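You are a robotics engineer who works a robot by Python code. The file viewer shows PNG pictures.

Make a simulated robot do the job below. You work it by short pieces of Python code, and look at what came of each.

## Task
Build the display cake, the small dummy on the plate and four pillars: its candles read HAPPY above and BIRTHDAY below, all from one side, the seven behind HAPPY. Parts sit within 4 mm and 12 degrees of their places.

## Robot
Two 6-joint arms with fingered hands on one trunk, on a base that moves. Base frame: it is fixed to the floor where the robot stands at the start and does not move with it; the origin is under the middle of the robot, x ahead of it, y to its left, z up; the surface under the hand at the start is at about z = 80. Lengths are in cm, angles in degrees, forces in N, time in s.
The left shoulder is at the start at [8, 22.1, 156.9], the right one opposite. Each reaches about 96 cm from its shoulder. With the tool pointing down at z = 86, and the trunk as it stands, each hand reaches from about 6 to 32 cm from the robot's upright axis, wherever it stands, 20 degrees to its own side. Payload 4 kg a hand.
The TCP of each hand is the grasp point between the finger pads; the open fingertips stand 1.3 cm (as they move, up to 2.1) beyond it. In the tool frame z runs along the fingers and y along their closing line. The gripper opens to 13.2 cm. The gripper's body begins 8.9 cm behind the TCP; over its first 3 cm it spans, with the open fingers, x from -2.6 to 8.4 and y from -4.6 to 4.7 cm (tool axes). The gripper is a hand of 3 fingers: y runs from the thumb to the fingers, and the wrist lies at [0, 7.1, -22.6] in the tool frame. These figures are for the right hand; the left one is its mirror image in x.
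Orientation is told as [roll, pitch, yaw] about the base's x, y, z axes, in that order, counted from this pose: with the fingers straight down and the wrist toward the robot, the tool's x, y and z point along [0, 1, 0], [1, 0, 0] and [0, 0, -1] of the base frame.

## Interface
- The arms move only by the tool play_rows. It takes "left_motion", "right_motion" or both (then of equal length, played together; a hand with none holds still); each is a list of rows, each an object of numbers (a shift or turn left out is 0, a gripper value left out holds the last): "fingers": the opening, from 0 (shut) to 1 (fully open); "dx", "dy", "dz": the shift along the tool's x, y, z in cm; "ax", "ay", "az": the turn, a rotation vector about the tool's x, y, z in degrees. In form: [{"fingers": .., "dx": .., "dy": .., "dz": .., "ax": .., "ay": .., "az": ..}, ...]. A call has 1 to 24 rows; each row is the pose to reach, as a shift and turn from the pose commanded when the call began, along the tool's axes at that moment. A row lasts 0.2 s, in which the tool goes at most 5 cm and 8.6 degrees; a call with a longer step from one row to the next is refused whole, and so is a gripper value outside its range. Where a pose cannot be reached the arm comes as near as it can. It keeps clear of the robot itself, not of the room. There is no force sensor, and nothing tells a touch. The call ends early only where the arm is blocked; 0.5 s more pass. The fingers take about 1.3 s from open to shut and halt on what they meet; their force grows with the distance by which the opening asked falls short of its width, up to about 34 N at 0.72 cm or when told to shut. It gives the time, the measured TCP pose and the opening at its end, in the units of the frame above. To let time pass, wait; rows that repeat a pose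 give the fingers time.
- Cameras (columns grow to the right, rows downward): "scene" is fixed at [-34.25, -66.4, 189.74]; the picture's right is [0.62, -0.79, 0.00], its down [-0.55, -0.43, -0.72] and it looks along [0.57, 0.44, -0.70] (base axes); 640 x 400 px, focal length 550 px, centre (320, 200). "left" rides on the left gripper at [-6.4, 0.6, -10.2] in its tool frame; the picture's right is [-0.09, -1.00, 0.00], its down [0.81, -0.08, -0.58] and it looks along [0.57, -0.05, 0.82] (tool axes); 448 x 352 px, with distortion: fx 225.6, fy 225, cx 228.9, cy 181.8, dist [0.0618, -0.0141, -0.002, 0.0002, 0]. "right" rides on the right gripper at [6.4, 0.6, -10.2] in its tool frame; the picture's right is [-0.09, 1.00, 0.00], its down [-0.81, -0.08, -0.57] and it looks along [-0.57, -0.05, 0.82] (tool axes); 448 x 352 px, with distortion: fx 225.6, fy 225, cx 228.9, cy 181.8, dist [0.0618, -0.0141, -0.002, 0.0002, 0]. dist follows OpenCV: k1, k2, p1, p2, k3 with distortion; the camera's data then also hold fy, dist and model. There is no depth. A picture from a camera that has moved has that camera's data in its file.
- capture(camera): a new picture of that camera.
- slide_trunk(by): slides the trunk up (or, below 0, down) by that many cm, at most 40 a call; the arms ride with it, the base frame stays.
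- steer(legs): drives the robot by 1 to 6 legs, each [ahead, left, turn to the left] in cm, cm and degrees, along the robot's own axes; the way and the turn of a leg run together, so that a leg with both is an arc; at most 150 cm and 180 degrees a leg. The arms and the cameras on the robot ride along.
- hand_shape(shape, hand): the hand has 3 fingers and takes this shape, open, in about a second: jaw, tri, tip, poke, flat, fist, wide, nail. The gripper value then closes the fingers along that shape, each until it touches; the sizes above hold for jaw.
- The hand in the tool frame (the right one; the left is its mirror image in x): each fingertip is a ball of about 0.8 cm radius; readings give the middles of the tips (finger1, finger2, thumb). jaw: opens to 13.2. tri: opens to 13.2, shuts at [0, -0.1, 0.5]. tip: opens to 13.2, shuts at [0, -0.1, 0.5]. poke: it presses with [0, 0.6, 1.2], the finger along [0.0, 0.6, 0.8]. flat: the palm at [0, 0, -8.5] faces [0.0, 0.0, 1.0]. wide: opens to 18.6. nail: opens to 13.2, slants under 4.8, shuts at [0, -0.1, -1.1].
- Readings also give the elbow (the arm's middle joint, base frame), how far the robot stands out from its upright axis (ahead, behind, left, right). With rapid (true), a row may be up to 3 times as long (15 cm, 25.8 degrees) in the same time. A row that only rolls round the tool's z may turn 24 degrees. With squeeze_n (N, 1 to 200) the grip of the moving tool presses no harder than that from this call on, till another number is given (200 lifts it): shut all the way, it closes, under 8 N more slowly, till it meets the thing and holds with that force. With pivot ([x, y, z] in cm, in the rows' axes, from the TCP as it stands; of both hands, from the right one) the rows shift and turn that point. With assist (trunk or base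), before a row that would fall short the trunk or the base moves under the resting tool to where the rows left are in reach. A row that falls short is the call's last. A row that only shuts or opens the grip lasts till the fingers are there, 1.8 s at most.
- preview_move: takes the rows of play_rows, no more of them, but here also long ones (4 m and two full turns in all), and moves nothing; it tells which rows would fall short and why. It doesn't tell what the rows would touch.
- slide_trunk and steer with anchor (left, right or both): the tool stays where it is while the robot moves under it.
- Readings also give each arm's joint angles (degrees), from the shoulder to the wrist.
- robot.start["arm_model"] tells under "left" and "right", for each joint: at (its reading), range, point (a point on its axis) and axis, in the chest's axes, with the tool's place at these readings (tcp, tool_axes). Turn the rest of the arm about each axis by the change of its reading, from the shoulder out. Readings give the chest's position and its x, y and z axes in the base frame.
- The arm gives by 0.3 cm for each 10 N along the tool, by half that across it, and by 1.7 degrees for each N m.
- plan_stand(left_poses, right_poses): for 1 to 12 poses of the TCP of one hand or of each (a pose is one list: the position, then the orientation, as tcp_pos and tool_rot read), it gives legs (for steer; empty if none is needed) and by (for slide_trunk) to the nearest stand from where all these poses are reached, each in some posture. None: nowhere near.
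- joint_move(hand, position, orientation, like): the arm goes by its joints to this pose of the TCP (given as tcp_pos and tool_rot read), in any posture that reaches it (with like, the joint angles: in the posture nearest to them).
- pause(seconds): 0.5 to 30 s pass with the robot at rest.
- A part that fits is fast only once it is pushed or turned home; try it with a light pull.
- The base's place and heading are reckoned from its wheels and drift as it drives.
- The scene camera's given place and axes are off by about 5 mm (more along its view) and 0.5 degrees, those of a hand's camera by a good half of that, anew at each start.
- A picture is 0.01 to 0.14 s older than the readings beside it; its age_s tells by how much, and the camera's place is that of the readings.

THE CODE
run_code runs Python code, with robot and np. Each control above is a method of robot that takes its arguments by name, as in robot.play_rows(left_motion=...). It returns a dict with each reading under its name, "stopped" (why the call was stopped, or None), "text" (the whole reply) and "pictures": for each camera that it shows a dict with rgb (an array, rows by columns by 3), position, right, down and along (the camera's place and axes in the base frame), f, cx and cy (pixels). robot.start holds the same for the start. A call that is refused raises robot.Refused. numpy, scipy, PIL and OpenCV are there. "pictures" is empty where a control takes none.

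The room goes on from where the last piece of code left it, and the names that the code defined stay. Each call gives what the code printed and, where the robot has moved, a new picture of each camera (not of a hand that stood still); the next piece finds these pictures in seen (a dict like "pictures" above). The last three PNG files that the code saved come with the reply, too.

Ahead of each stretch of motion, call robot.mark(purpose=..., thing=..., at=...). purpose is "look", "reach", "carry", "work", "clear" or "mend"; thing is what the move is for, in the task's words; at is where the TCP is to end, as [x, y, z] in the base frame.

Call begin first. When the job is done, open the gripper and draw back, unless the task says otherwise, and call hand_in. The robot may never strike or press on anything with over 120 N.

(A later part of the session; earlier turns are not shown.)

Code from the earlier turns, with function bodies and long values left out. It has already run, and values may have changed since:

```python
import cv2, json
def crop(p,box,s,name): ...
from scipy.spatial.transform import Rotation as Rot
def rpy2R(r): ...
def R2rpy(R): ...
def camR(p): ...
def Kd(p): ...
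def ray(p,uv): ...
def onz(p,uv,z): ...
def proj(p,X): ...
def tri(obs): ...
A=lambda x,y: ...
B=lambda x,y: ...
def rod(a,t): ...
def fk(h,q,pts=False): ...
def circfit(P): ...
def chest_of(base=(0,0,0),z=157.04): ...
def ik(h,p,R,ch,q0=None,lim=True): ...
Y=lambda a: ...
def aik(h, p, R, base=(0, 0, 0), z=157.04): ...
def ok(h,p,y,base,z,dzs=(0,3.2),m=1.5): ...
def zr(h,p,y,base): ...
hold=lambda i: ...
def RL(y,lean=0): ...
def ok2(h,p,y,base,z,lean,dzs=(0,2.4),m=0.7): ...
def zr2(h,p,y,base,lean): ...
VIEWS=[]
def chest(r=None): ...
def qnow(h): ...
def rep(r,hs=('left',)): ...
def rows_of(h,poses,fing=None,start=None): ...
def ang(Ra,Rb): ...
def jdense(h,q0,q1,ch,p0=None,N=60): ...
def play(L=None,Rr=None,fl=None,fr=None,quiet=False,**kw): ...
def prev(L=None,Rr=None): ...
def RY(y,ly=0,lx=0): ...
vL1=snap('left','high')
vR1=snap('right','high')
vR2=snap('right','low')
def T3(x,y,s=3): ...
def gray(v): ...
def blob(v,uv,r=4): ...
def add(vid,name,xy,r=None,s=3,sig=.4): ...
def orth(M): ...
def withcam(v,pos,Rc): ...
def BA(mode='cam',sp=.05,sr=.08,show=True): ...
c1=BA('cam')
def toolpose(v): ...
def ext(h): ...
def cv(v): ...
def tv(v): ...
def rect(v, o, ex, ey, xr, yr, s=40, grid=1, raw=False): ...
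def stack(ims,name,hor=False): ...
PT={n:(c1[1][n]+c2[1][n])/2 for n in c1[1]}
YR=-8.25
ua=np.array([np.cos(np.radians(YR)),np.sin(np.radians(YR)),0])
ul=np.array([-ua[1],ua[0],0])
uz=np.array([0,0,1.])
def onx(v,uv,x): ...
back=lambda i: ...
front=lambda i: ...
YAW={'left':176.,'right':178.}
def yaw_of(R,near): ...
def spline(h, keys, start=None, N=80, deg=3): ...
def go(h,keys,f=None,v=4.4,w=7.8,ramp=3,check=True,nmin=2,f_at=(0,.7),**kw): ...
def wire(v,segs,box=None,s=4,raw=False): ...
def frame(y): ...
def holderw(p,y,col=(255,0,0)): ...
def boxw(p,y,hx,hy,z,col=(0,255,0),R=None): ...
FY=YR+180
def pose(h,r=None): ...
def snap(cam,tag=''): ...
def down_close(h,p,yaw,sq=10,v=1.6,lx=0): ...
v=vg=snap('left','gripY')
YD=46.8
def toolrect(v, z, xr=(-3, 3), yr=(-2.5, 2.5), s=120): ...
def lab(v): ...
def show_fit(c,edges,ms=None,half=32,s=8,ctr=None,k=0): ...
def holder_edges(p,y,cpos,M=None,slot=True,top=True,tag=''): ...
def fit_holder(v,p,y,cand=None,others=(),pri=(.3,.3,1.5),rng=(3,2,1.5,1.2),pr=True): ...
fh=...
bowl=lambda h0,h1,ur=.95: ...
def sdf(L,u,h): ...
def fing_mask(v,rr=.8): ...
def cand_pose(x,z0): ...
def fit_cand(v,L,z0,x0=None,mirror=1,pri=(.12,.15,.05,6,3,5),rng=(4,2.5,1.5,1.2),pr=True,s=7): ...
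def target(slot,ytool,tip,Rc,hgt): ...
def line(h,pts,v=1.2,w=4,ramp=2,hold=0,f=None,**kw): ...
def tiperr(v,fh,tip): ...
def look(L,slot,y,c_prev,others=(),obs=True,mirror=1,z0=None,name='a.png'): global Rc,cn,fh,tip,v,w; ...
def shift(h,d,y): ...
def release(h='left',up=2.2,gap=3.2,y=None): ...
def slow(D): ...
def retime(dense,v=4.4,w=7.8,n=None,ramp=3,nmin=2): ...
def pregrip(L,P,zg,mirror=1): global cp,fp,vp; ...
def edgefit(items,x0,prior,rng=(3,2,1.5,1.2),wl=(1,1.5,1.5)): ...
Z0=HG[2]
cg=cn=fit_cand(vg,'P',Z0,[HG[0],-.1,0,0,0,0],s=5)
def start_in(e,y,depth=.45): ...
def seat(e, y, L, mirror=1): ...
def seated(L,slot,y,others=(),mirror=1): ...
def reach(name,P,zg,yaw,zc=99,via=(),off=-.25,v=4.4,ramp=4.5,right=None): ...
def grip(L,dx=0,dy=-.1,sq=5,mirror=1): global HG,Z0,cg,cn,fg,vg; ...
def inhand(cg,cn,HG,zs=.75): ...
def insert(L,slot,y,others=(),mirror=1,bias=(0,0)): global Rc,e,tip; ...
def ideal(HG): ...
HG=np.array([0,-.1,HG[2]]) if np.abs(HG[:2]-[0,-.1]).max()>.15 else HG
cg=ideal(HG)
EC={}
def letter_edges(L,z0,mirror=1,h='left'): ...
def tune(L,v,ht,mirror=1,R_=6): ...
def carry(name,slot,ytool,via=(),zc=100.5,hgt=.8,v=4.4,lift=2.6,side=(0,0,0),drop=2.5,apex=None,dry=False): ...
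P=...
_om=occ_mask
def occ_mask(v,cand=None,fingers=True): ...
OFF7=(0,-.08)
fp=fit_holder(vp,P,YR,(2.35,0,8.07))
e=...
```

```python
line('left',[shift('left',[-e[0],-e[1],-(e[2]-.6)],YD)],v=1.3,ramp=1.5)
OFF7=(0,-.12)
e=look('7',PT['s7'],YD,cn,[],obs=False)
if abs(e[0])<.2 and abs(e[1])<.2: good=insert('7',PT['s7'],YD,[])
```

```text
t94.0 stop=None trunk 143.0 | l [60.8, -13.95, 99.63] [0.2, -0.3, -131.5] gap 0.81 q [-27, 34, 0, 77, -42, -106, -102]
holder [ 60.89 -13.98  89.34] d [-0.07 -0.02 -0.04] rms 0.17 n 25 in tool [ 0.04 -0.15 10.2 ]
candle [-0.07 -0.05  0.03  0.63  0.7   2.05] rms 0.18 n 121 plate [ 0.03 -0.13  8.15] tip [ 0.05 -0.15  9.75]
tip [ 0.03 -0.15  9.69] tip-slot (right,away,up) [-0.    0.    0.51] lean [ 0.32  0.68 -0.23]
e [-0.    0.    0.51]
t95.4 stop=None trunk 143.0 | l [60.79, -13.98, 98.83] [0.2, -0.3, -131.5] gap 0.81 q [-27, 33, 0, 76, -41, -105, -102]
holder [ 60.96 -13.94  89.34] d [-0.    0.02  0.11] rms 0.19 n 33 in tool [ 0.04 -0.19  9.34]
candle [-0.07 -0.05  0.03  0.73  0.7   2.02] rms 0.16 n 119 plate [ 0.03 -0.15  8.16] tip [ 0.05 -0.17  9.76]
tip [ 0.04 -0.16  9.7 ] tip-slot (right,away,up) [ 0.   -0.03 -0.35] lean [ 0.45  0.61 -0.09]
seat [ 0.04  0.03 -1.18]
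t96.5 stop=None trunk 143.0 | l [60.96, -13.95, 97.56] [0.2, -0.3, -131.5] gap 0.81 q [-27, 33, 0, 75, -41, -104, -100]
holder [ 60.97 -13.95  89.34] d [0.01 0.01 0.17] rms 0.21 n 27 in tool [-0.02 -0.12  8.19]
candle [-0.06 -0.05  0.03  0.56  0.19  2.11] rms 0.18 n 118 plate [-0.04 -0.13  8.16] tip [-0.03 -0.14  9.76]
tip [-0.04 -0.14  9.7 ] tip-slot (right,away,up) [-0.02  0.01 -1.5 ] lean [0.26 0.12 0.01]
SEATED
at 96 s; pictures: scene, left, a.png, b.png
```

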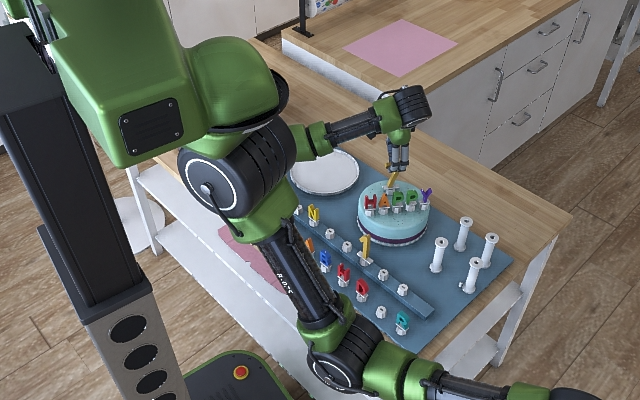

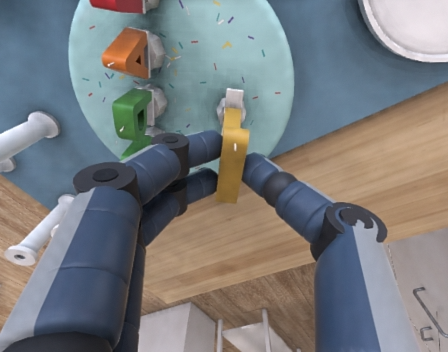

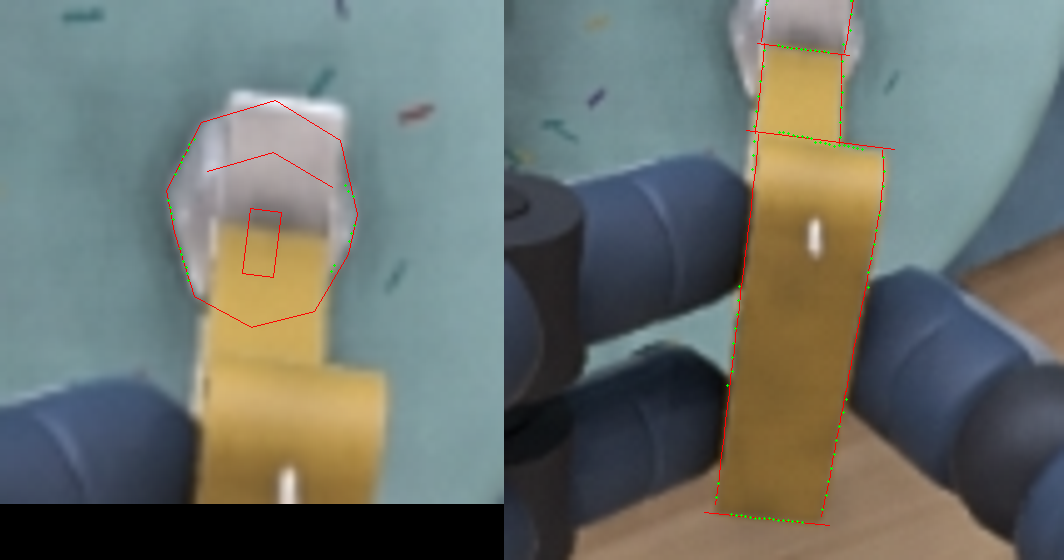

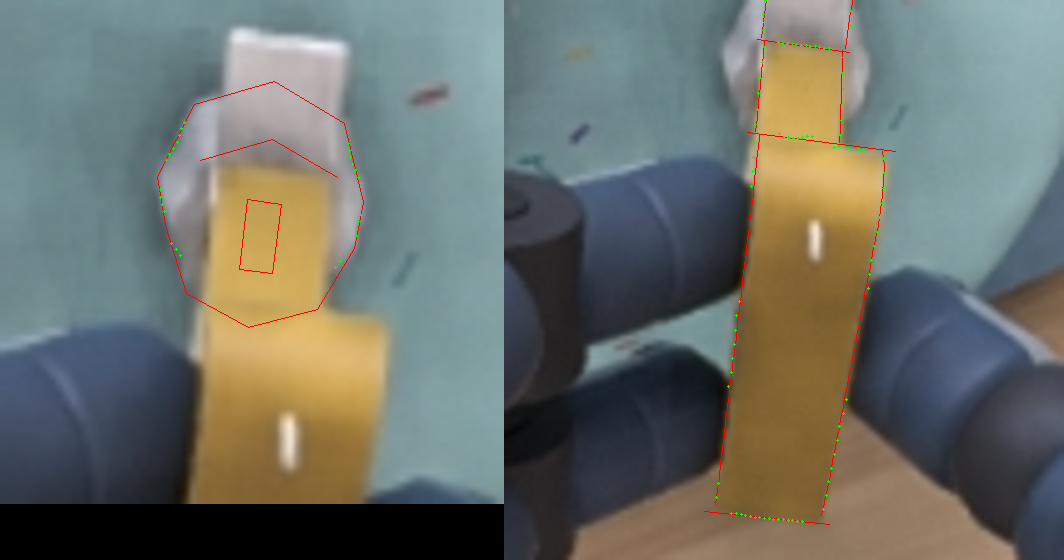

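```python
scc=cv(VIEWS[2])
H8u=[B(258,232),B(222,277),B(210,327),B(234,372),B(285,405),B(357,432),B(443,438),B(533,428)]
H8u=[blob(VIEWS[2],u,1.6) for u in H8u]
PGu=[B(631,252),B(511,176),B(359,250),B(474,331)];PGb=[B(634,303),B(517,225),B(365,298),B(481,382)]
od=(c1[0]['left'],)
print(tri([(scc,PGu[0]),(cv(VIEWS[0]),T3(971,822))]),tri([(scc,PGu[1]),(cv(VIEWS[0]),T3(875,927))]),tri([(scc,PGb[0]),(cv(VIEWS[0]),T3(981,763))]),tri([(scc,PGb[1]),(cv(VIEWS[0]),T3(887,874))]))
for z in(90.5,91.5):
    H8=np.array([onz(scc,u,z) for u in H8u]);c,r_c,res=circfit(H8);print(z,c,r_c,np.degrees(np.arctan2(*(H8[:,:2]-c).T[::-1]))%360)
def circle_edges(c,r,n=48,tag='',a0=0,a1=360):
    t=np.radians(np.linspace(a0,a1,n+1));Pp=np.array(c)+r*np.c_[np.cos(t),np.sin(t),0*t];return [(Pp[i],Pp[i+1],1,'k%d'%i+tag) for i in range(n)]
v7=[x for x in VIEWS if x['tag']=='ins 7'][0]
DC=np.array([PT['s3'][0],PT['s3'][1],0])+frame(YD)[1]*2.6
stack([rect(v7,DC+87.6*uz,*frame(YD),(-11,11),(-11,11),32,1),rect(vL1,[63,9,82.5],[0,-1,0],[1,0,0],(-11,11),(-11,11),32,1)],'a.png',True)
stack([rect(vR2,DC+80.4*uz,frame(88)[0],uz,(-12,12),(-6,14),36,1),rect(vR2,[63,9,80.4],frame(83)[0],uz,(-14,14),(-5,15),25,1)],'b.png',True)
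stack([rect(vR1,[60,45,91],[0,-1,0],[1,0,0],(-17,17),(-17,17),20,2),rect(VIEWS[2],[60,45,91],[0,-1,0],[1,0,0],(-17,17),(-17,17),20,2)],'c.png',True)
```

```text
(array([64.56, 38.65, 92.79]), [0.04, 0.04]) (array([65.94, 48.62, 92.64]), [0.02, 0.02]) (array([64.63, 38.87, 89.45]), [0.01, 0.01]) (array([66.08, 48.85, 89.48]), [0.06, 0.06])
90.5 [59.21 45.56] 12.921998318591843 [103.96 122.97 142.4  162.15 181.34 201.31 220.07 239.46]
91.5 [58.26 44.43] 12.791616643891585 [103.96 122.97 142.4  162.15 181.34 201.31 220.07 239.46]
at 96 s; pictures: a.png, b.png, c.png
```

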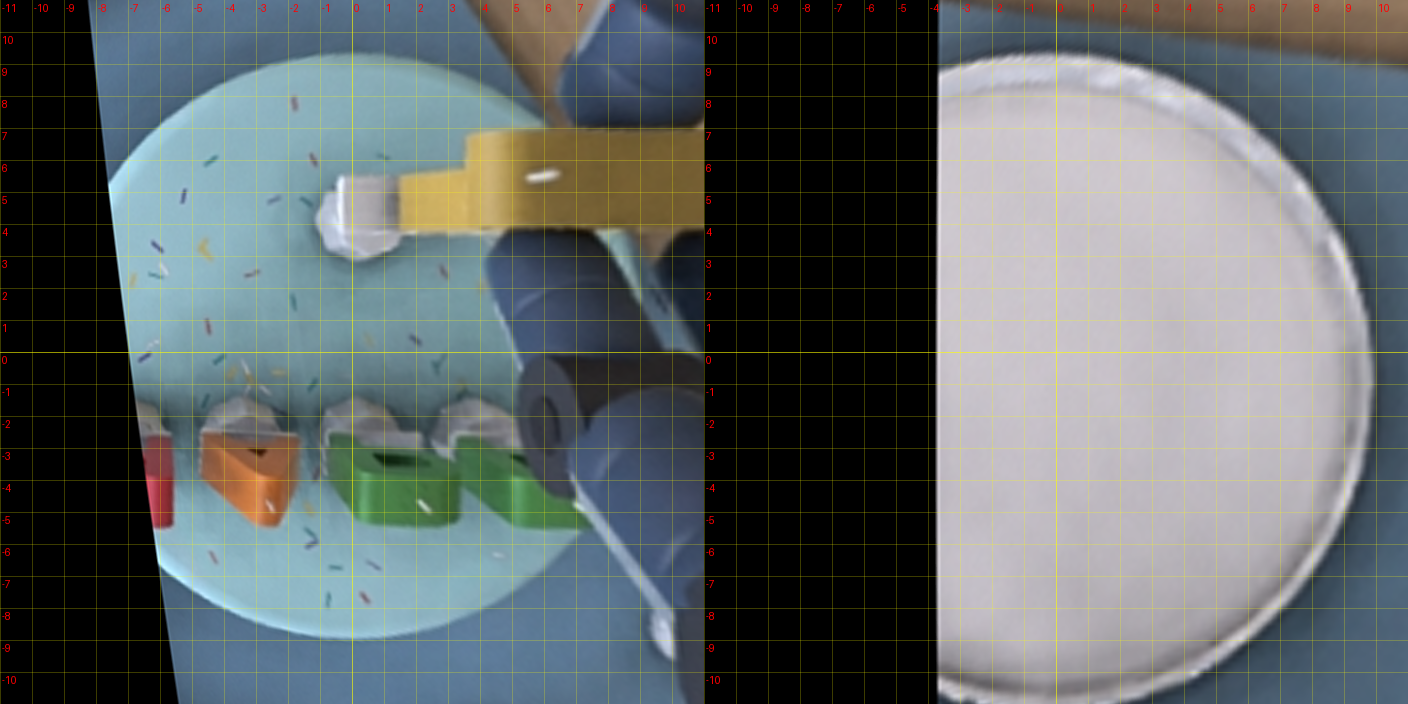

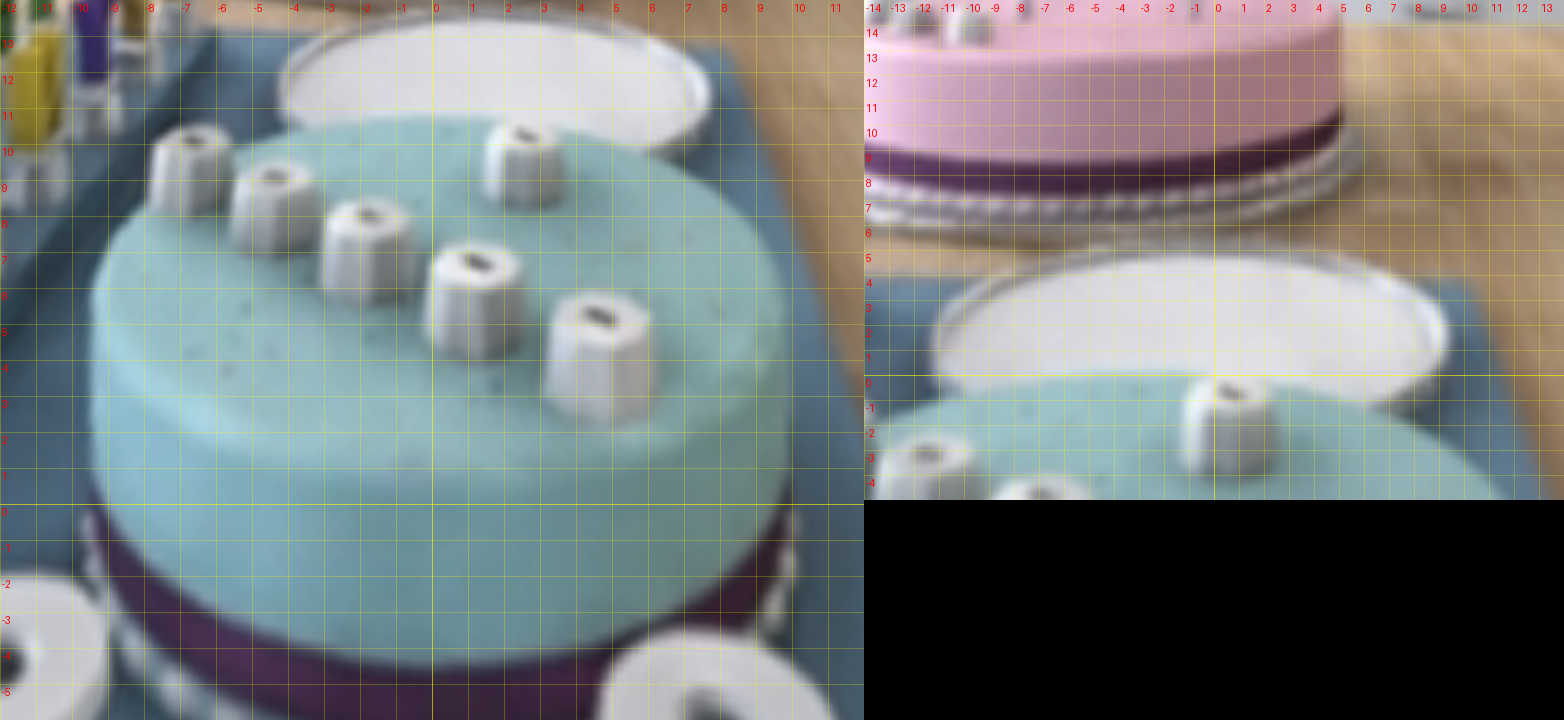

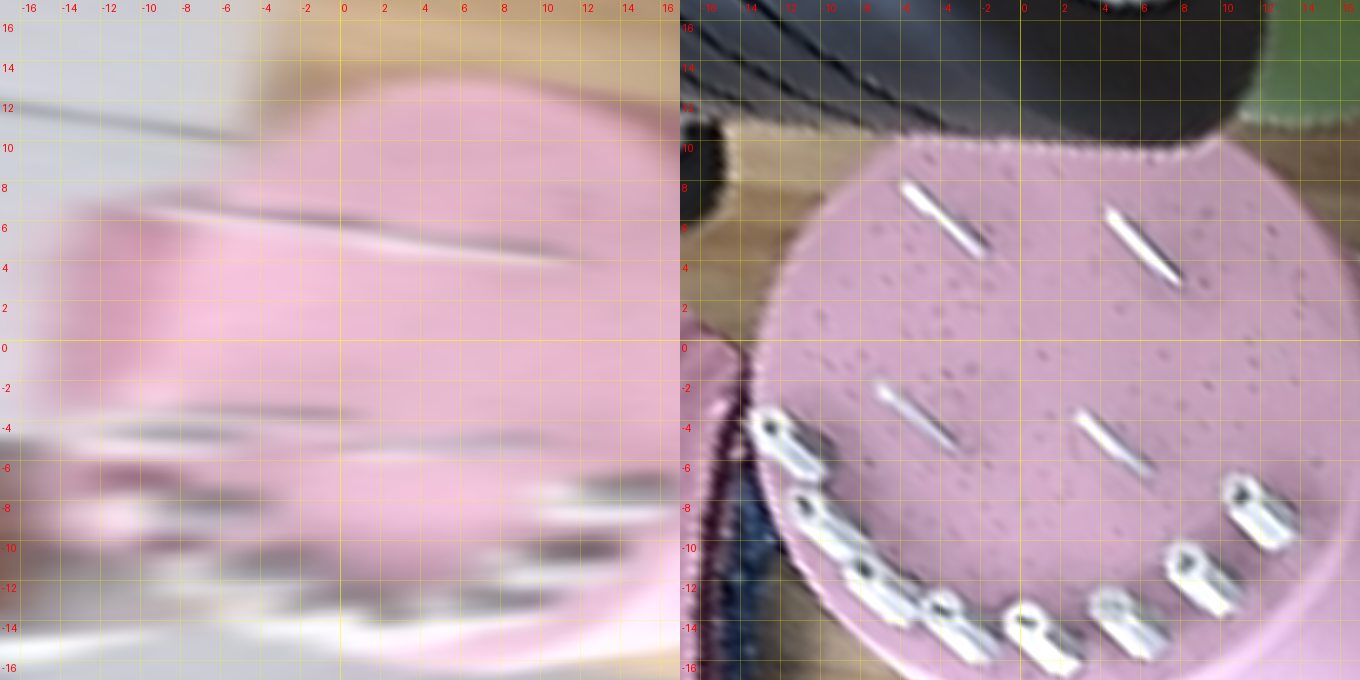

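```python
ws=[x for x in VIEWS if x['cam']=='right' and x['tag']==''];w=ws[0]
rect(w,PT['s5']-frame(YD)[1]*.6,frame(YD)[0],uz,(-2.5,2.5),(-.5,5.5),110,.5).save('c.png')
CC=np.array([58.55,44.77,91.2]);RC=12.83;HA=[103.9+19.39*i for i in range(8)]
hold=lambda i:CC+RC*np.array([np.cos(np.radians(HA[i])),np.sin(np.radians(HA[i])),0])
robot.mark(purpose='clear',thing='candle seven',at=list(PT['s7']+12*uz));release()
P=front(2);ZG=3.9
p0,_=pose('left');y0=yaw_of(pose('left')[1],YAW['left']);G=P+ZG*uz-.25*ua
X=retime(spline('left',[(p0+2.5*uz,y0),(p0+5*uz,y0),([52,-5,102],y0-25),(G+[0,0,14],FY),(G+8*uz,FY),(G+4*uz,FY),(G,FY)],N=160),ramp=4.5)
t=prev(L=X)['text'];print(t[:200])
if t.startswith('every'):
    robot.mark(purpose='reach',thing='candle Y',at=list(G));play(L=X);YAW['left']=FY;pregrip('Y',P,ZG)
```

```text
every row is in reach
left fingertips at the last pose, as now bent (base frame): [[34.2, 7.0, 85.6], [33.9, 4.6, 85.7], [38.9, 5.1, 85.8]]
t101.2 stop=None trunk 143.0 | l [36.5, 5.52, 86.22] [0.0, 0.1, 171.8] gap 3.06 q [-25, -28, 0, 125, -23, -64, -144]
holder [36.72  5.65 82.34] d [0.09 0.12 0.05] rms 0.14 n 44 in tool [-0.17 -0.25  3.79]
candle [-0.2  -0.25 -0.    0.36  2.03  0.04] rms 0.28 n 131 plate [-0.08 -0.27  3.78] tip [-0.03 -0.28  5.38]
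at 101 s; pictures: scene, left, c.png, a.png
```

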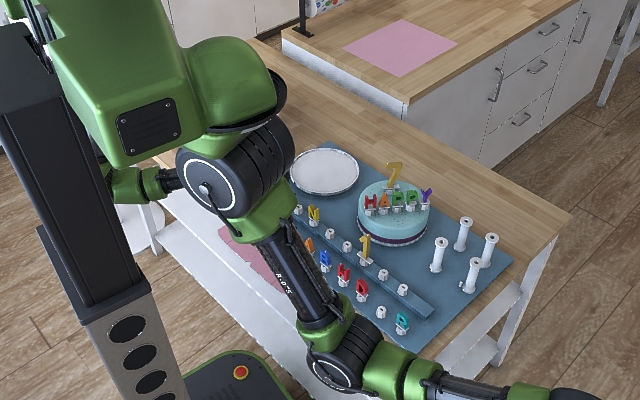

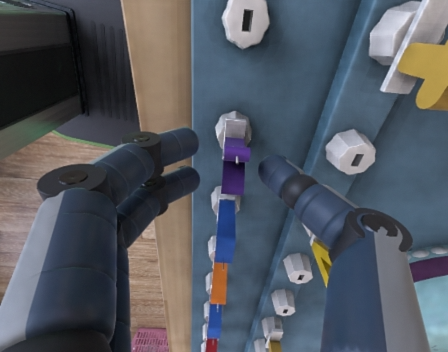

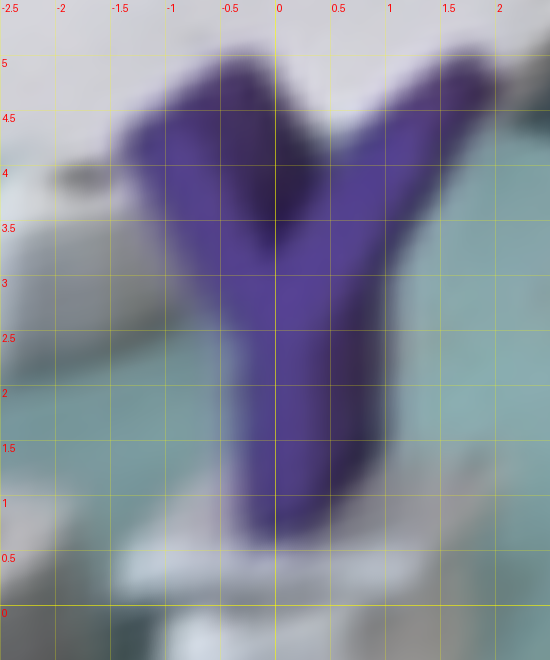

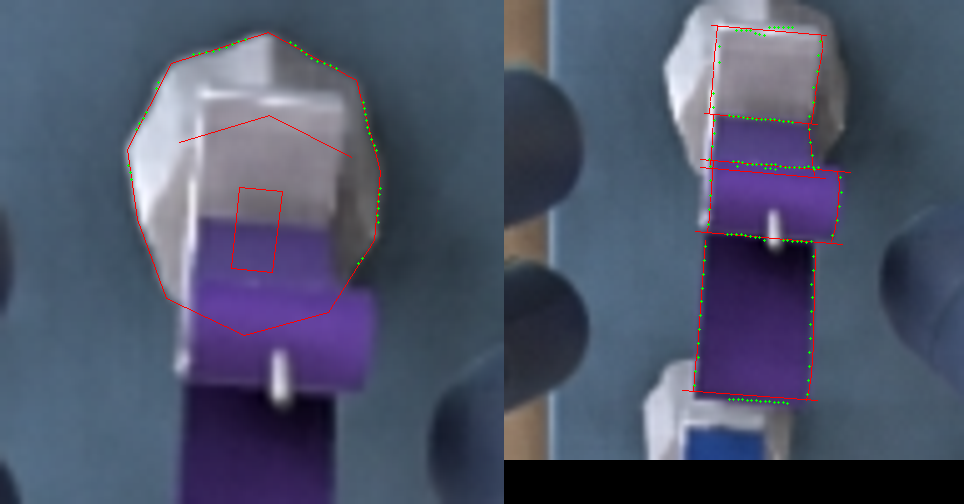

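```python
ZG=3.92;tune('Y',vp,fp['t'])
if grip('Y',dy=-.05) and carry('candle Y',hold(7),HA[7],zc=100,hgt=3.5,drop=1.2,via=[([42,20,102],FY+30)]):
    v=snap('left','cake');sg=[]
    for i in range(8): sg+=holderw(hold(i),HA[i]-180)
    wire(v,sg,(0,0,448,260),3).save('a.png')
```

```text
edge u-1.35 h0.04 du 0.02 g 11.7; edge u-0.35 h0.45 du 0.07 g 21.6; edge u-0.35 h2.08 du -0.10 g 10.4; edge u-1.29 h3.97 du -0.09 g 17.6; edge u-0.67 h4.26 du -0.07 g 17.9; edge u1.20 h4.29 du 0.06 g 27.4;
t103.5 stop=None trunk 143.0 | l [36.64, 5.66, 86.34] [0.0, 0.1, 171.8] gap 0.69 q [-24, -28, 0, 126, -22, -64, -144]
holder [36.74  5.54 82.34] d [ 0.02 -0.11  0.05] rms 0.14 n 40 in tool [ 0.02 -0.1   3.95]
candle [ 0.06 -0.06 -0.02  0.02 -0.51  0.99] rms 0.22 n 115 plate [ 0.03 -0.06  3.92] tip [ 0.01 -0.06  5.52]
[[-1.17, 1.03, 0.59], [1.17, 1.13, 0.45], [0.05, -1.3, 0.39]]
t107.5 stop=None trunk 142.9 | l [51.92, 33.6, 100.29] [-0.2, 0.0, -119.8] gap 0.75 q [29, 3, 0, 124, -28, -96, -143]
at 108 s; pictures: scene, left, b.png, a.png
```

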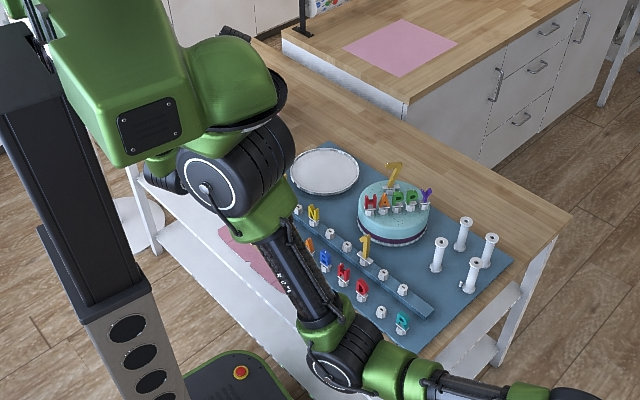

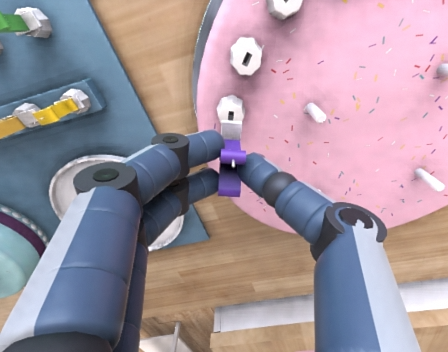

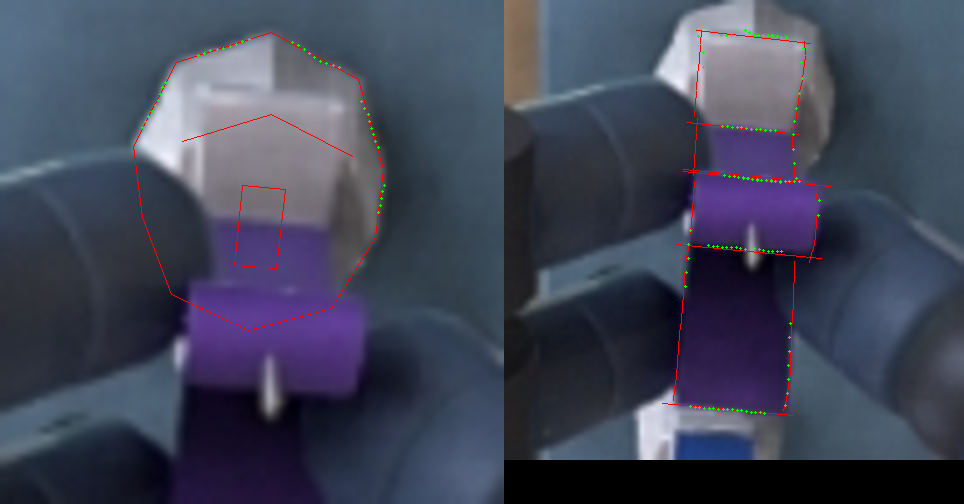

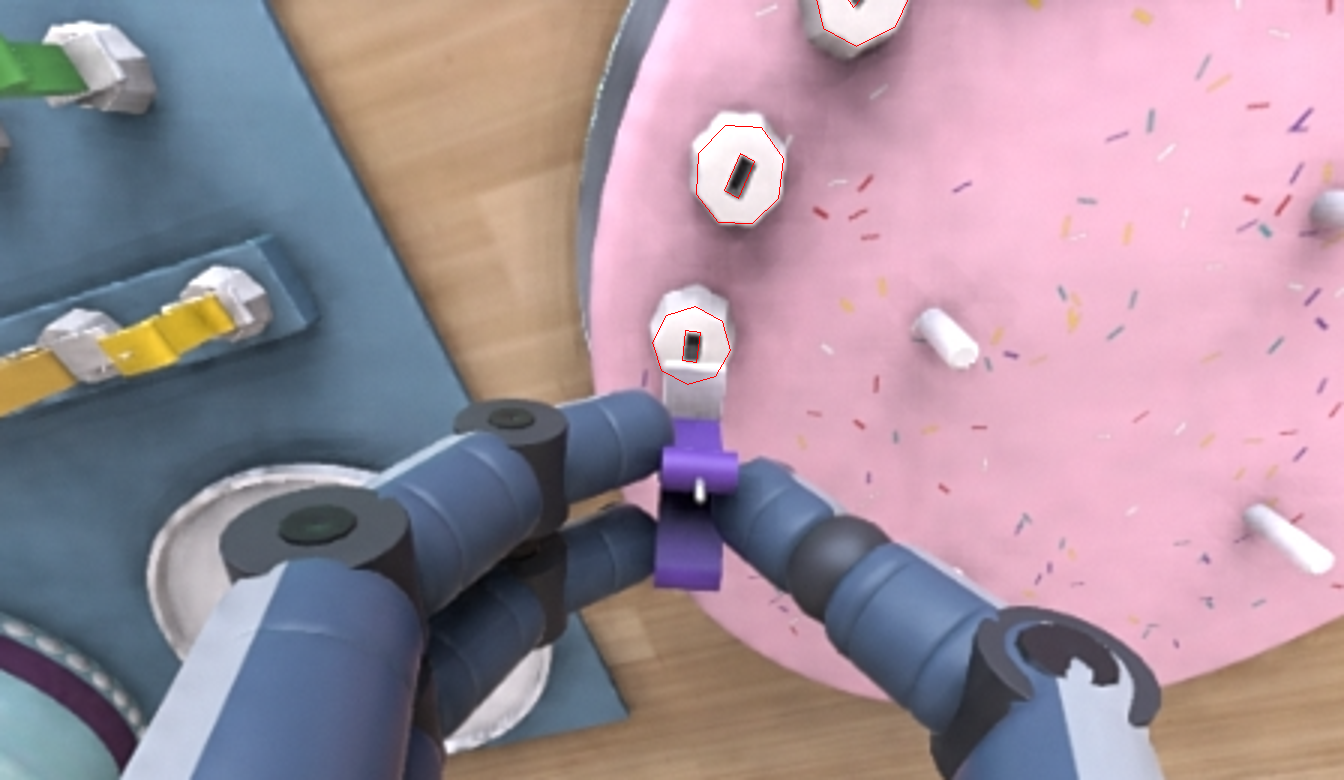

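```python
vc1=v
oth=lambda i,js:[(hold(j),HA[j]-180) for j in js]
e=look('Y',hold(7),HA[7]-180,cg,oth(7,[6]),obs=False)
y=HA[7]-180
if abs(e[0])<.6 and abs(e[1])<.7:
    line('left',[shift('left',[-e[0],-e[1],-(e[2]-.6)],y)],v=1.3,ramp=1.5)
    e=look('Y',hold(7),y,cn,oth(7,[6]),obs=False)
```

```text
holder [52.09 33.72 91.2 ] d [ 0.03  0.01 -0.13] rms 0.22 n 153 in tool [ 0.11 -0.1   9.06]
candle [ 0.06 -0.07 -0.05 -1.22 -0.94  0.55] rms 0.25 n 110 plate [0.   0.01 3.9 ] tip [-0.02  0.04  5.5 ]
tip [-0.01  0.03  5.47] tip-slot (right,away,up) [-0.11 -0.14  3.59] lean [-1.18 -0.61 -0.32]
t109.3 stop=None trunk 142.9 | l [52.35, 33.79, 97.21] [-0.1, 0.1, -119.8] gap 0.75 q [29, 1, 0, 120, -28, -91, -141]
holder [52.21 33.68 91.2 ] d [ 0.14 -0.02  0.06] rms 0.21 n 159 in tool [-0.01  0.09  5.92]
candle [ 0.08 -0.07 -0.04 -0.68  1.18  0.64] rms 0.20 n 109 plate [ 0.15 -0.03  3.91] tip [ 0.18 -0.01  5.51]
tip [ 0.19 -0.02  5.48] tip-slot (right,away,up) [0.2  0.11 0.44] lean [-0.6   1.62 -0.02]
at 109 s; pictures: scene, left, a.png
```

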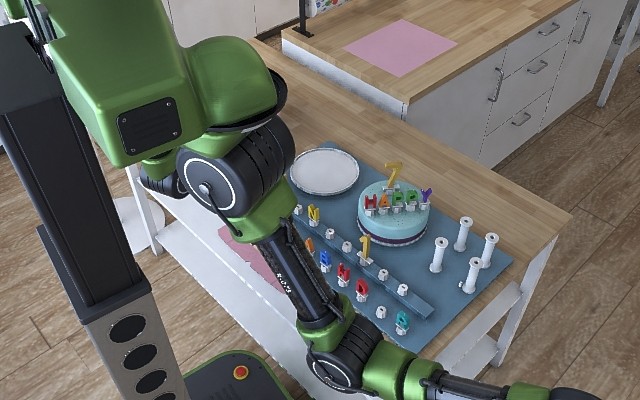

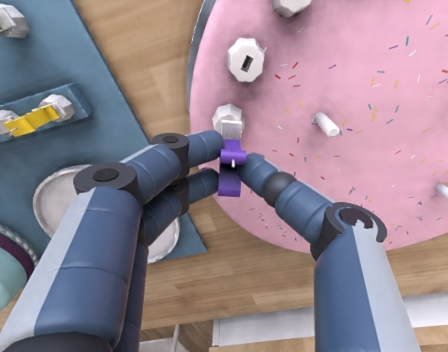

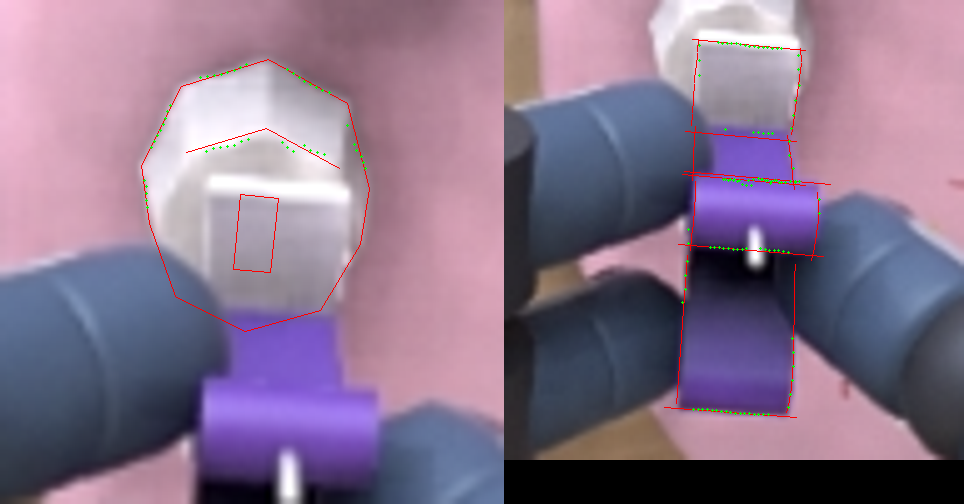

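```python
def drop_plate(L,mirror=1):
    EC[(L,mirror)]=[e_ for e_ in EC[(L,mirror)] if not(e_[3][0]=='c' and -e_[0][2]<.3)]
drop_plate('Y')
cg=fit_cand(vg,'Y',Z0,cg['x'],s=5);c1_=fit_cand(vc1,'Y',Z0,cg['x']);cn=fit_cand(v,'Y',Z0,cg['x'])
tip,Rc=inhand(cg,cn,HG);print(tip,tiperr(v,fh,tip))
if abs(cn['tip'][0]-c1_['tip'][0])<.08: good=insert('Y',hold(7),y,oth(7,[6]))
```

```text
candle [ 0.06 -0.06 -0.03  0.07 -0.44  1.26] rms 0.21 n 103 plate [ 0.03 -0.07  3.92] tip [ 0.02 -0.07  5.52]
candle [ 0.05 -0.06 -0.06 -0.92 -0.68 -0.03] rms 0.20 n 94 plate [ 0.01 -0.01  3.89] tip [-0.01  0.02  5.48]
candle [ 0.17 -0.07  0.03 -0.57 -2.42 -0.68] rms 0.21 n 89 plate [ 0.02 -0.04  3.97] tip [-0.04 -0.02  5.57]
[-0.04 -0.03  5.55] [-0.03  0.12  0.37]
e [-0.03  0.12  0.37]
t110.7 stop=None trunk 142.9 | l [52.13, 33.47, 96.5] [-0.2, 0.0, -119.8] gap 0.75 q [28, 0, 0, 119, -28, -90, -140]
holder [52.09 33.58 91.2 ] d [ 0.03 -0.13  0.03] rms 0.23 n 167 in tool [-0.08 -0.07  5.17]
candle [ 0.19 -0.07  0.05 -0.76 -2.54 -0.75] rms 0.18 n 93 plate [ 0.03 -0.02  3.99] tip [-0.04 -0.    5.59]
tip [-0.03 -0.01  5.57] tip-slot (right,away,up) [ 0.05 -0.06 -0.4 ] lean [-0.74 -2.28 -1.13]
seat [-0.13 -0.04 -1.13]
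t111.8 stop=None trunk 142.9 | l [52.03, 33.58, 95.29] [-0.2, 0.1, -119.8] gap 0.59 q [29, -1, 0, 118, -28, -88, -139]
holder [52.13 33.63 91.2 ] d [ 0.07 -0.08 -0.02] rms 0.24 n 158 in tool [ 0.08 -0.11  3.97]
candle [ 0.16 -0.14  0.07 -0.4  -1.69 -0.72] rms 0.20 n 95 plate [ 0.06 -0.12  4.02] tip [ 0.01 -0.11  5.62]
tip [ 0.02 -0.11  5.59] tip-slot (right,away,up) [-0.07  0.01 -1.62] lean [-0.34 -1.39 -1.13]
SEATED
at 112 s; pictures: scene, left, b.png
```

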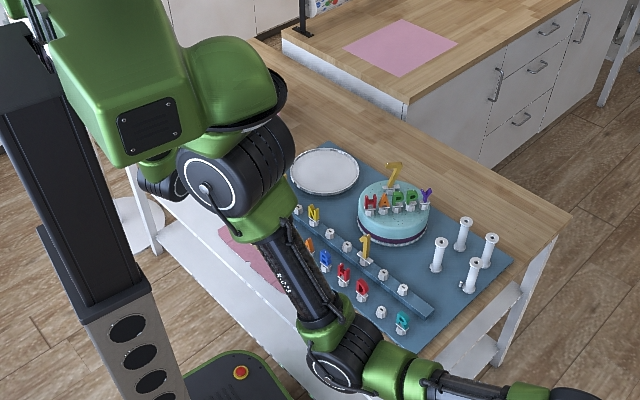

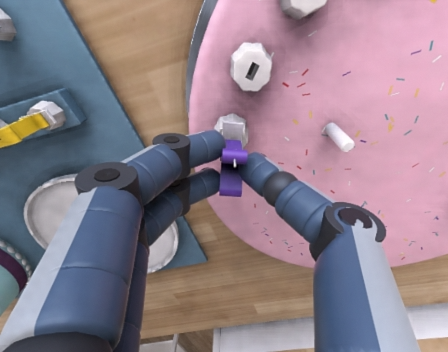

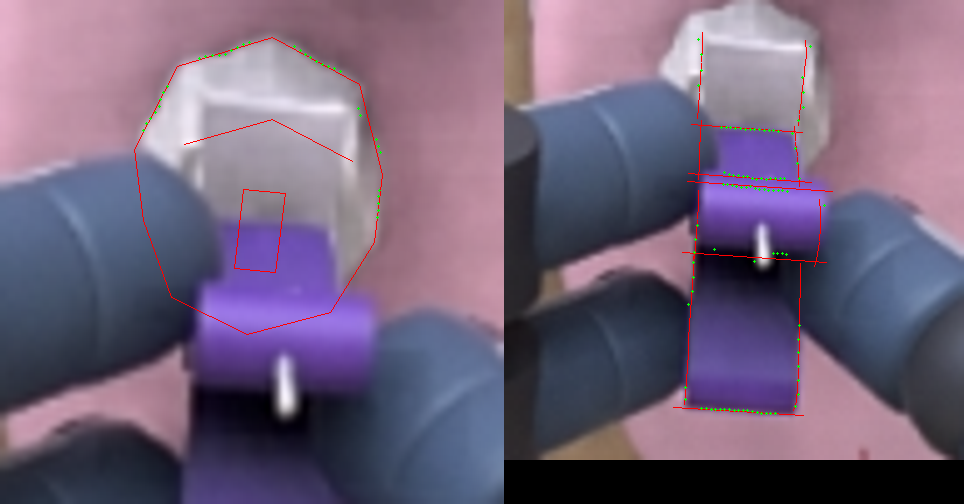

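```python
robot.mark(purpose='clear',thing='candle Y',at=list(hold(7)+9*uz));release()
P=front(4);ZG=2.0
if reach('candle A',P,ZG,FY,zc=99,via=[([42,18,101],FY+35)],off=-.15):
    EC.pop(('A',1),None);pregrip('A',P,ZG);tune('A',vp,fp['t']);drop_plate('A')
    if np.abs(fp['t'][:2]).max()<.6 and grip('A') and carry('candle A',hold(6),HA[6],zc=98,hgt=.9,drop=1.8,via=[([40,15,100],FY+25)]):
        e=look('A',hold(6),HA[6]-180,cg,oth(6,[5]),obs=False)
```

```text
t117.5 stop=None trunk 143.0 | l [34.74, -6.57, 84.36] [0.0, 0.0, 171.8] gap 2.90 q [-46, -14, 0, 113, -32, -75, -124]
holder [34.91 -6.68 82.34] d [ 0.06  0.06 -0.13] rms 0.20 n 52 in tool [-0.01 -0.18  1.95]
candle [-0.06 -0.19 -0.01  0.54 -0.52  0.12] rms 0.18 n 103 plate [-0.08 -0.21  1.95] tip [-0.09 -0.22  3.55]
 edge u-1.35 h0.04 du 0.21 g 37.8; edge u-1.29 h0.53 du -0.06 g 39.8; edge u0.24 h4.31 du -0.03 g 30.2;
t119.0 stop=None trunk 143.0 | l [34.86, -6.63, 84.35] [0.1, 0.0, 171.8] gap 0.68 q [-45, -14, 0, 113, -32, -74, -125]
holder [34.91 -6.66 82.34] d [0.   0.02 0.11] rms 0.21 n 35 in tool [ 0.03 -0.07  2.03]
candle [ 0.06  0.06 -0.02  3.61 -0.33  0.45] rms 0.14 n 65 plate [ 0.05 -0.04  2.01] tip [ 0.04 -0.14  3.6 ]
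[[-1.21, 1.29, 0.62], [1.18, 1.31, 0.47], [-0.02, -1.2, 0.44]]
t123.3 stop=None trunk 142.9 | l [48.9, 36.58, 95.69] [0.0, -3.5, -139.8] gap 0.67 q [39, -4, 0, 122, -10, -84, -165]
holder [48.92 36.46 91.2 ] d [ 0.16 -0.03 -0.05] rms 0.24 n 171 in tool [ 0.08 -0.19  4.39]
candle [ 0.06  0.09 -0.02  3.56 -0.76  1.66] rms 0.15 n 67 plate [ 0.04 -0.    2.  ] tip [ 0.02 -0.1   3.59]
tip [ 0.02 -0.09  3.57] tip-slot (right,away,up) [-0.06 -0.05  0.83] lean [-0.04 -0.41  1.21]
at 123 s; pictures: scene, left, b.png, a.png
```

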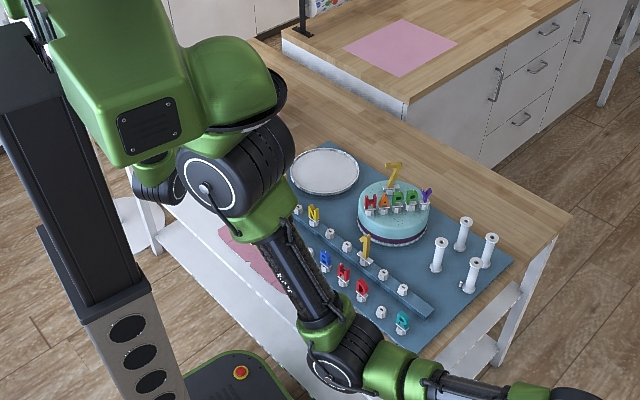

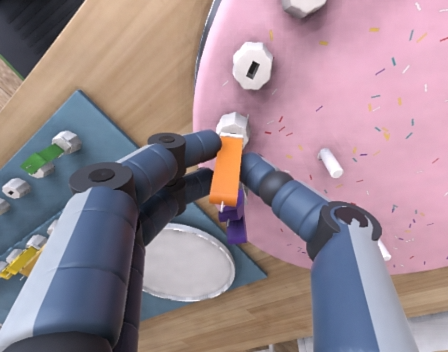

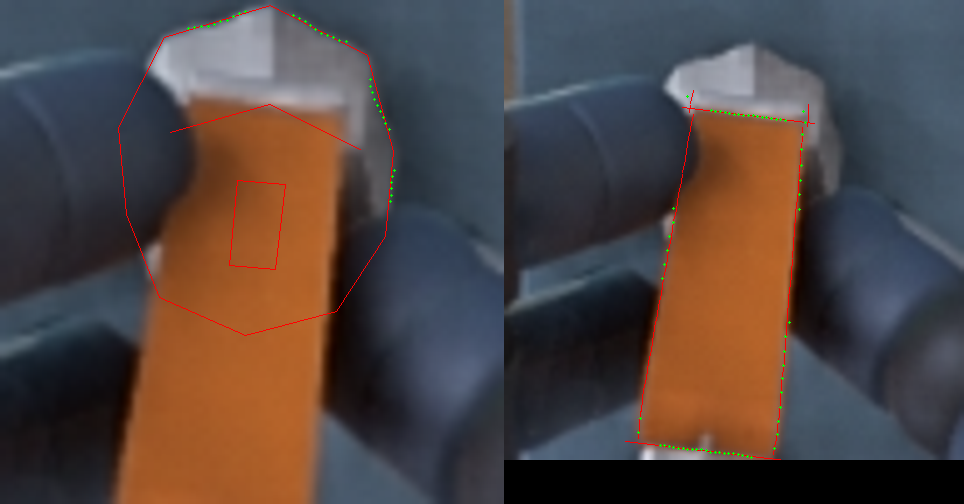

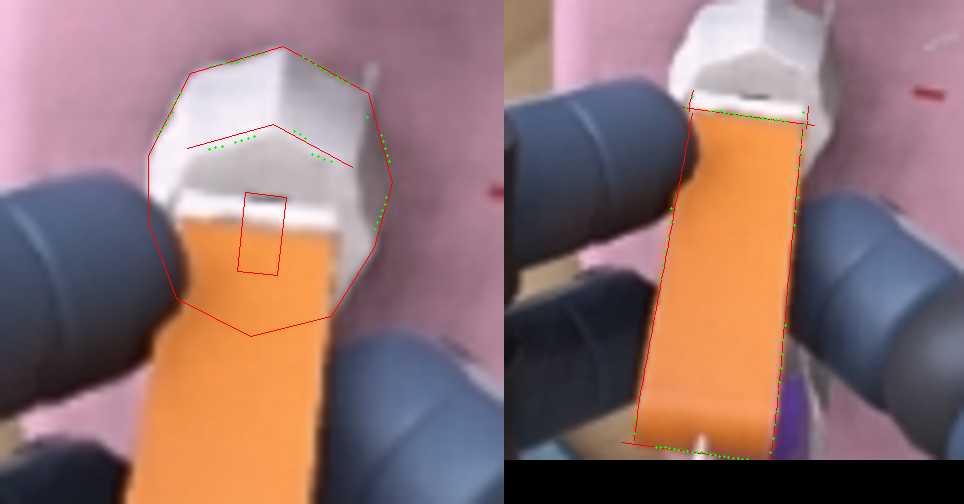

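```python
CC=CC+[.1,-.05,0]
if insert('A',hold(6),HA[6]-180,oth(6,[5])):
    robot.mark(purpose='clear',thing='candle A',at=list(hold(6)+9*uz));release()
    P=front(7);ZG=2.85
    if reach('candle D',P,ZG,FY,zc=99,via=[([40,15,101],FY+25)],off=-.15):
        pregrip('D',P,ZG);tune('D',vp,fp['t']);drop_plate('D')
```

```text
e [-0.06 -0.05  0.83]
t125.0 stop=None trunk 142.9 | l [48.88, 36.52, 94.43] [0.0, -3.5, -139.8] gap 0.62 q [39, -4, 0, 121, -10, -82, -165]
holder [48.85 36.45 91.2 ] d [-0.01  0.02  0.14] rms 0.24 n 171 in tool [ 0.05 -0.08  3.21]
candle [ 0.06  0.07 -0.03  3.24 -0.81  2.04] rms 0.15 n 67 plate [ 0.04 -0.02  1.99] tip [ 0.02 -0.11  3.59]
tip [ 0.01 -0.1   3.56] tip-slot (right,away,up) [-0.04 -0.   -0.35] lean [-0.32 -0.48  1.64]
seat [-0.01 -0.01 -1.18]
t126.2 stop=None trunk 142.9 | l [48.9, 36.47, 93.3] [0.0, -3.5, -139.8] gap 0.62 q [39, -5, 0, 120, -10, -80, -164]
holder [48.86 36.39 91.2 ] d [ 0.01 -0.04  0.09] rms 0.26 n 174 in tool [ 0.01 -0.04  2.03]
candle [ 0.06  0.07 -0.04  3.29 -1.16  1.51] rms 0.15 n 65 plate [ 0.03 -0.02  1.99] tip [-0.01 -0.12  3.58]
tip [-0.01 -0.1   3.56] tip-slot (right,away,up) [-0.02 -0.04 -1.53] lean [-0.3  -0.88  1.29]
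SEATED
t132.6 stop=None trunk 143.0 | l [32.31, -25.23, 85.24] [0.2, -0.2, 171.9] gap 2.99 q [-59, 11, 0, 87, -36, -82, -112]
holder [ 32.2  -25.11  82.34] d [ 0.02  0.04 -0.09] rms 0.16 n 46 in tool [-0.17  0.13  2.81]
candle [-0.2   0.13  0.02  0.52  0.45  0.26] rms 0.15 n 84 plate [-0.18  0.11  2.83] tip [-0.17  0.1   4.43]
 edge u-1.30 h0.46 du -0.03 g 33.0; edge u0.89 h3.85 du -0.06 g 24.2;
at 133 s; pictures: scene, left, b.png, a.png
```

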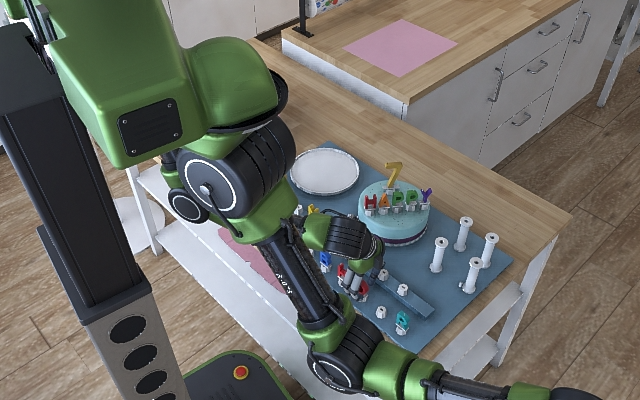

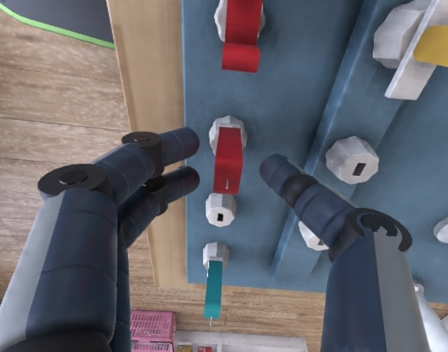

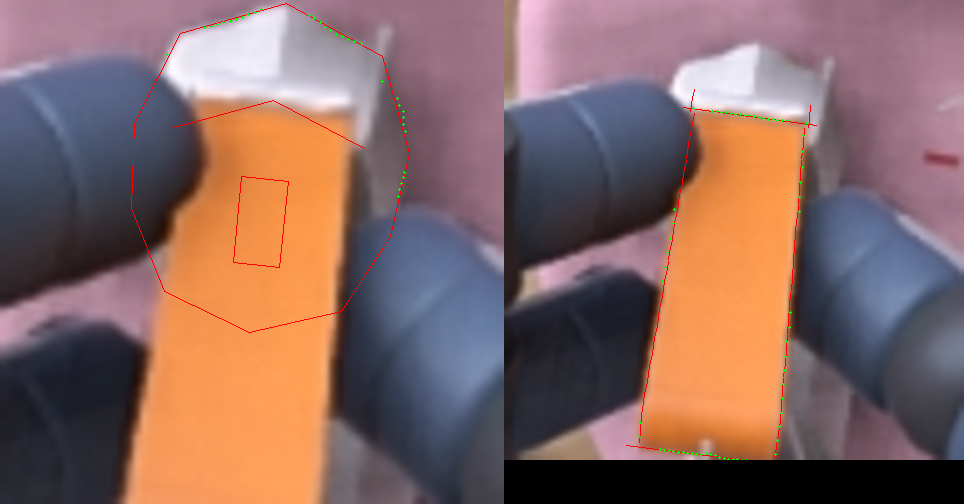

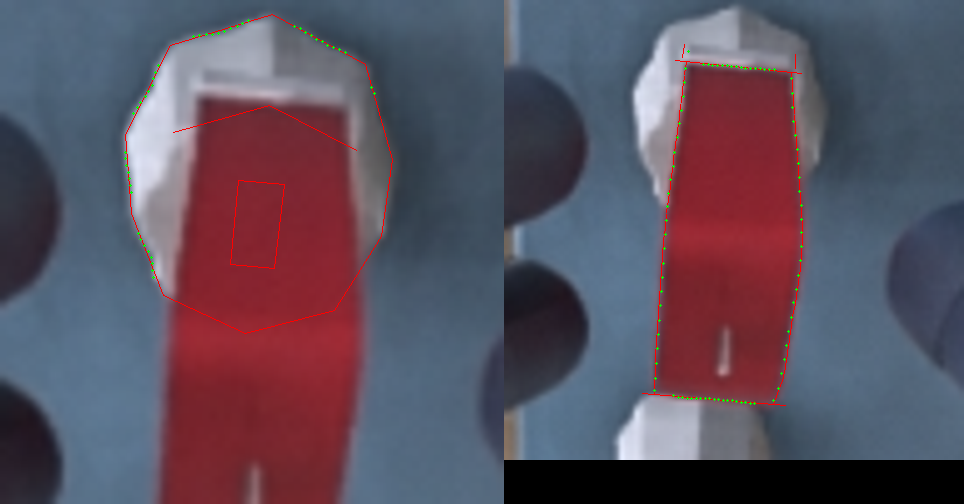

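```python
def legs_for(d,turn=0):
    c,Rc_=chest();l=Rc_.T@np.array([d[0],d[1],0]);return [[round(float(l[0]),2),round(float(l[1]),2),turn]]
def drive(d,turn=0):
    r=robot.steer(legs=legs_for(d,turn));rep(r);print(r['robot x, y, heading'],r['chest position']);return r
if grip('D',dy=-.05):
    dv=17*ul
    if carry('candle D',hold(5)-dv,HA[5],zc=99,hgt=6,drop=.01,via=[([36,0,102],FY+8)],side=(-2,-6,0)):
        robot.mark(purpose='carry',thing='candle D',at=list(hold(5)+2.9*uz))
        drive(dv)
        v=snap('left','cake');sg=[]
        for i in range(8): sg+=holderw(hold(i),HA[i]-180)
        wire(v,sg,(100,0,400,220),4).save('a.png')
```

```text
t134.7 stop=None trunk 143.0 | l [32.15, -25.2, 85.24] [0.2, -0.2, 171.9] gap 0.60 q [-59, 11, 0, 87, -36, -82, -112]
holder [ 32.16 -25.16  82.34] d [-0.04 -0.05  0.07] rms 0.17 n 35 in tool [-0.03 -0.03  2.86]
candle [ 0.06 -0.08 -0.01  0.82 -0.69  0.98] rms 0.16 n 60 plate [ 0.03 -0.11  2.85] tip [ 0.02 -0.14  4.45]
[[-1.24, 1.1, 0.5], [1.26, 1.18, 0.54], [-0.1, -1.0, 0.39]]
t138.9 stop=None trunk 143.1 | l [44.24, 23.5, 101.78] [0.1, -0.7, -158.6] gap 0.59 q [19, -13, 0, 143, -12, -92, -166]
t140.6 stop=None trunk 142.9 | l [46.54, 39.6, 101.88] [-0.1, -0.7, -158.5] gap 0.60 q [19, -13, 0, 143, -12, -92, -166]
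[3.2, 17.65, -16.1] [2.68, 16.76, 142.87]
at 141 s; pictures: scene, right, left, b.png, a.png
```

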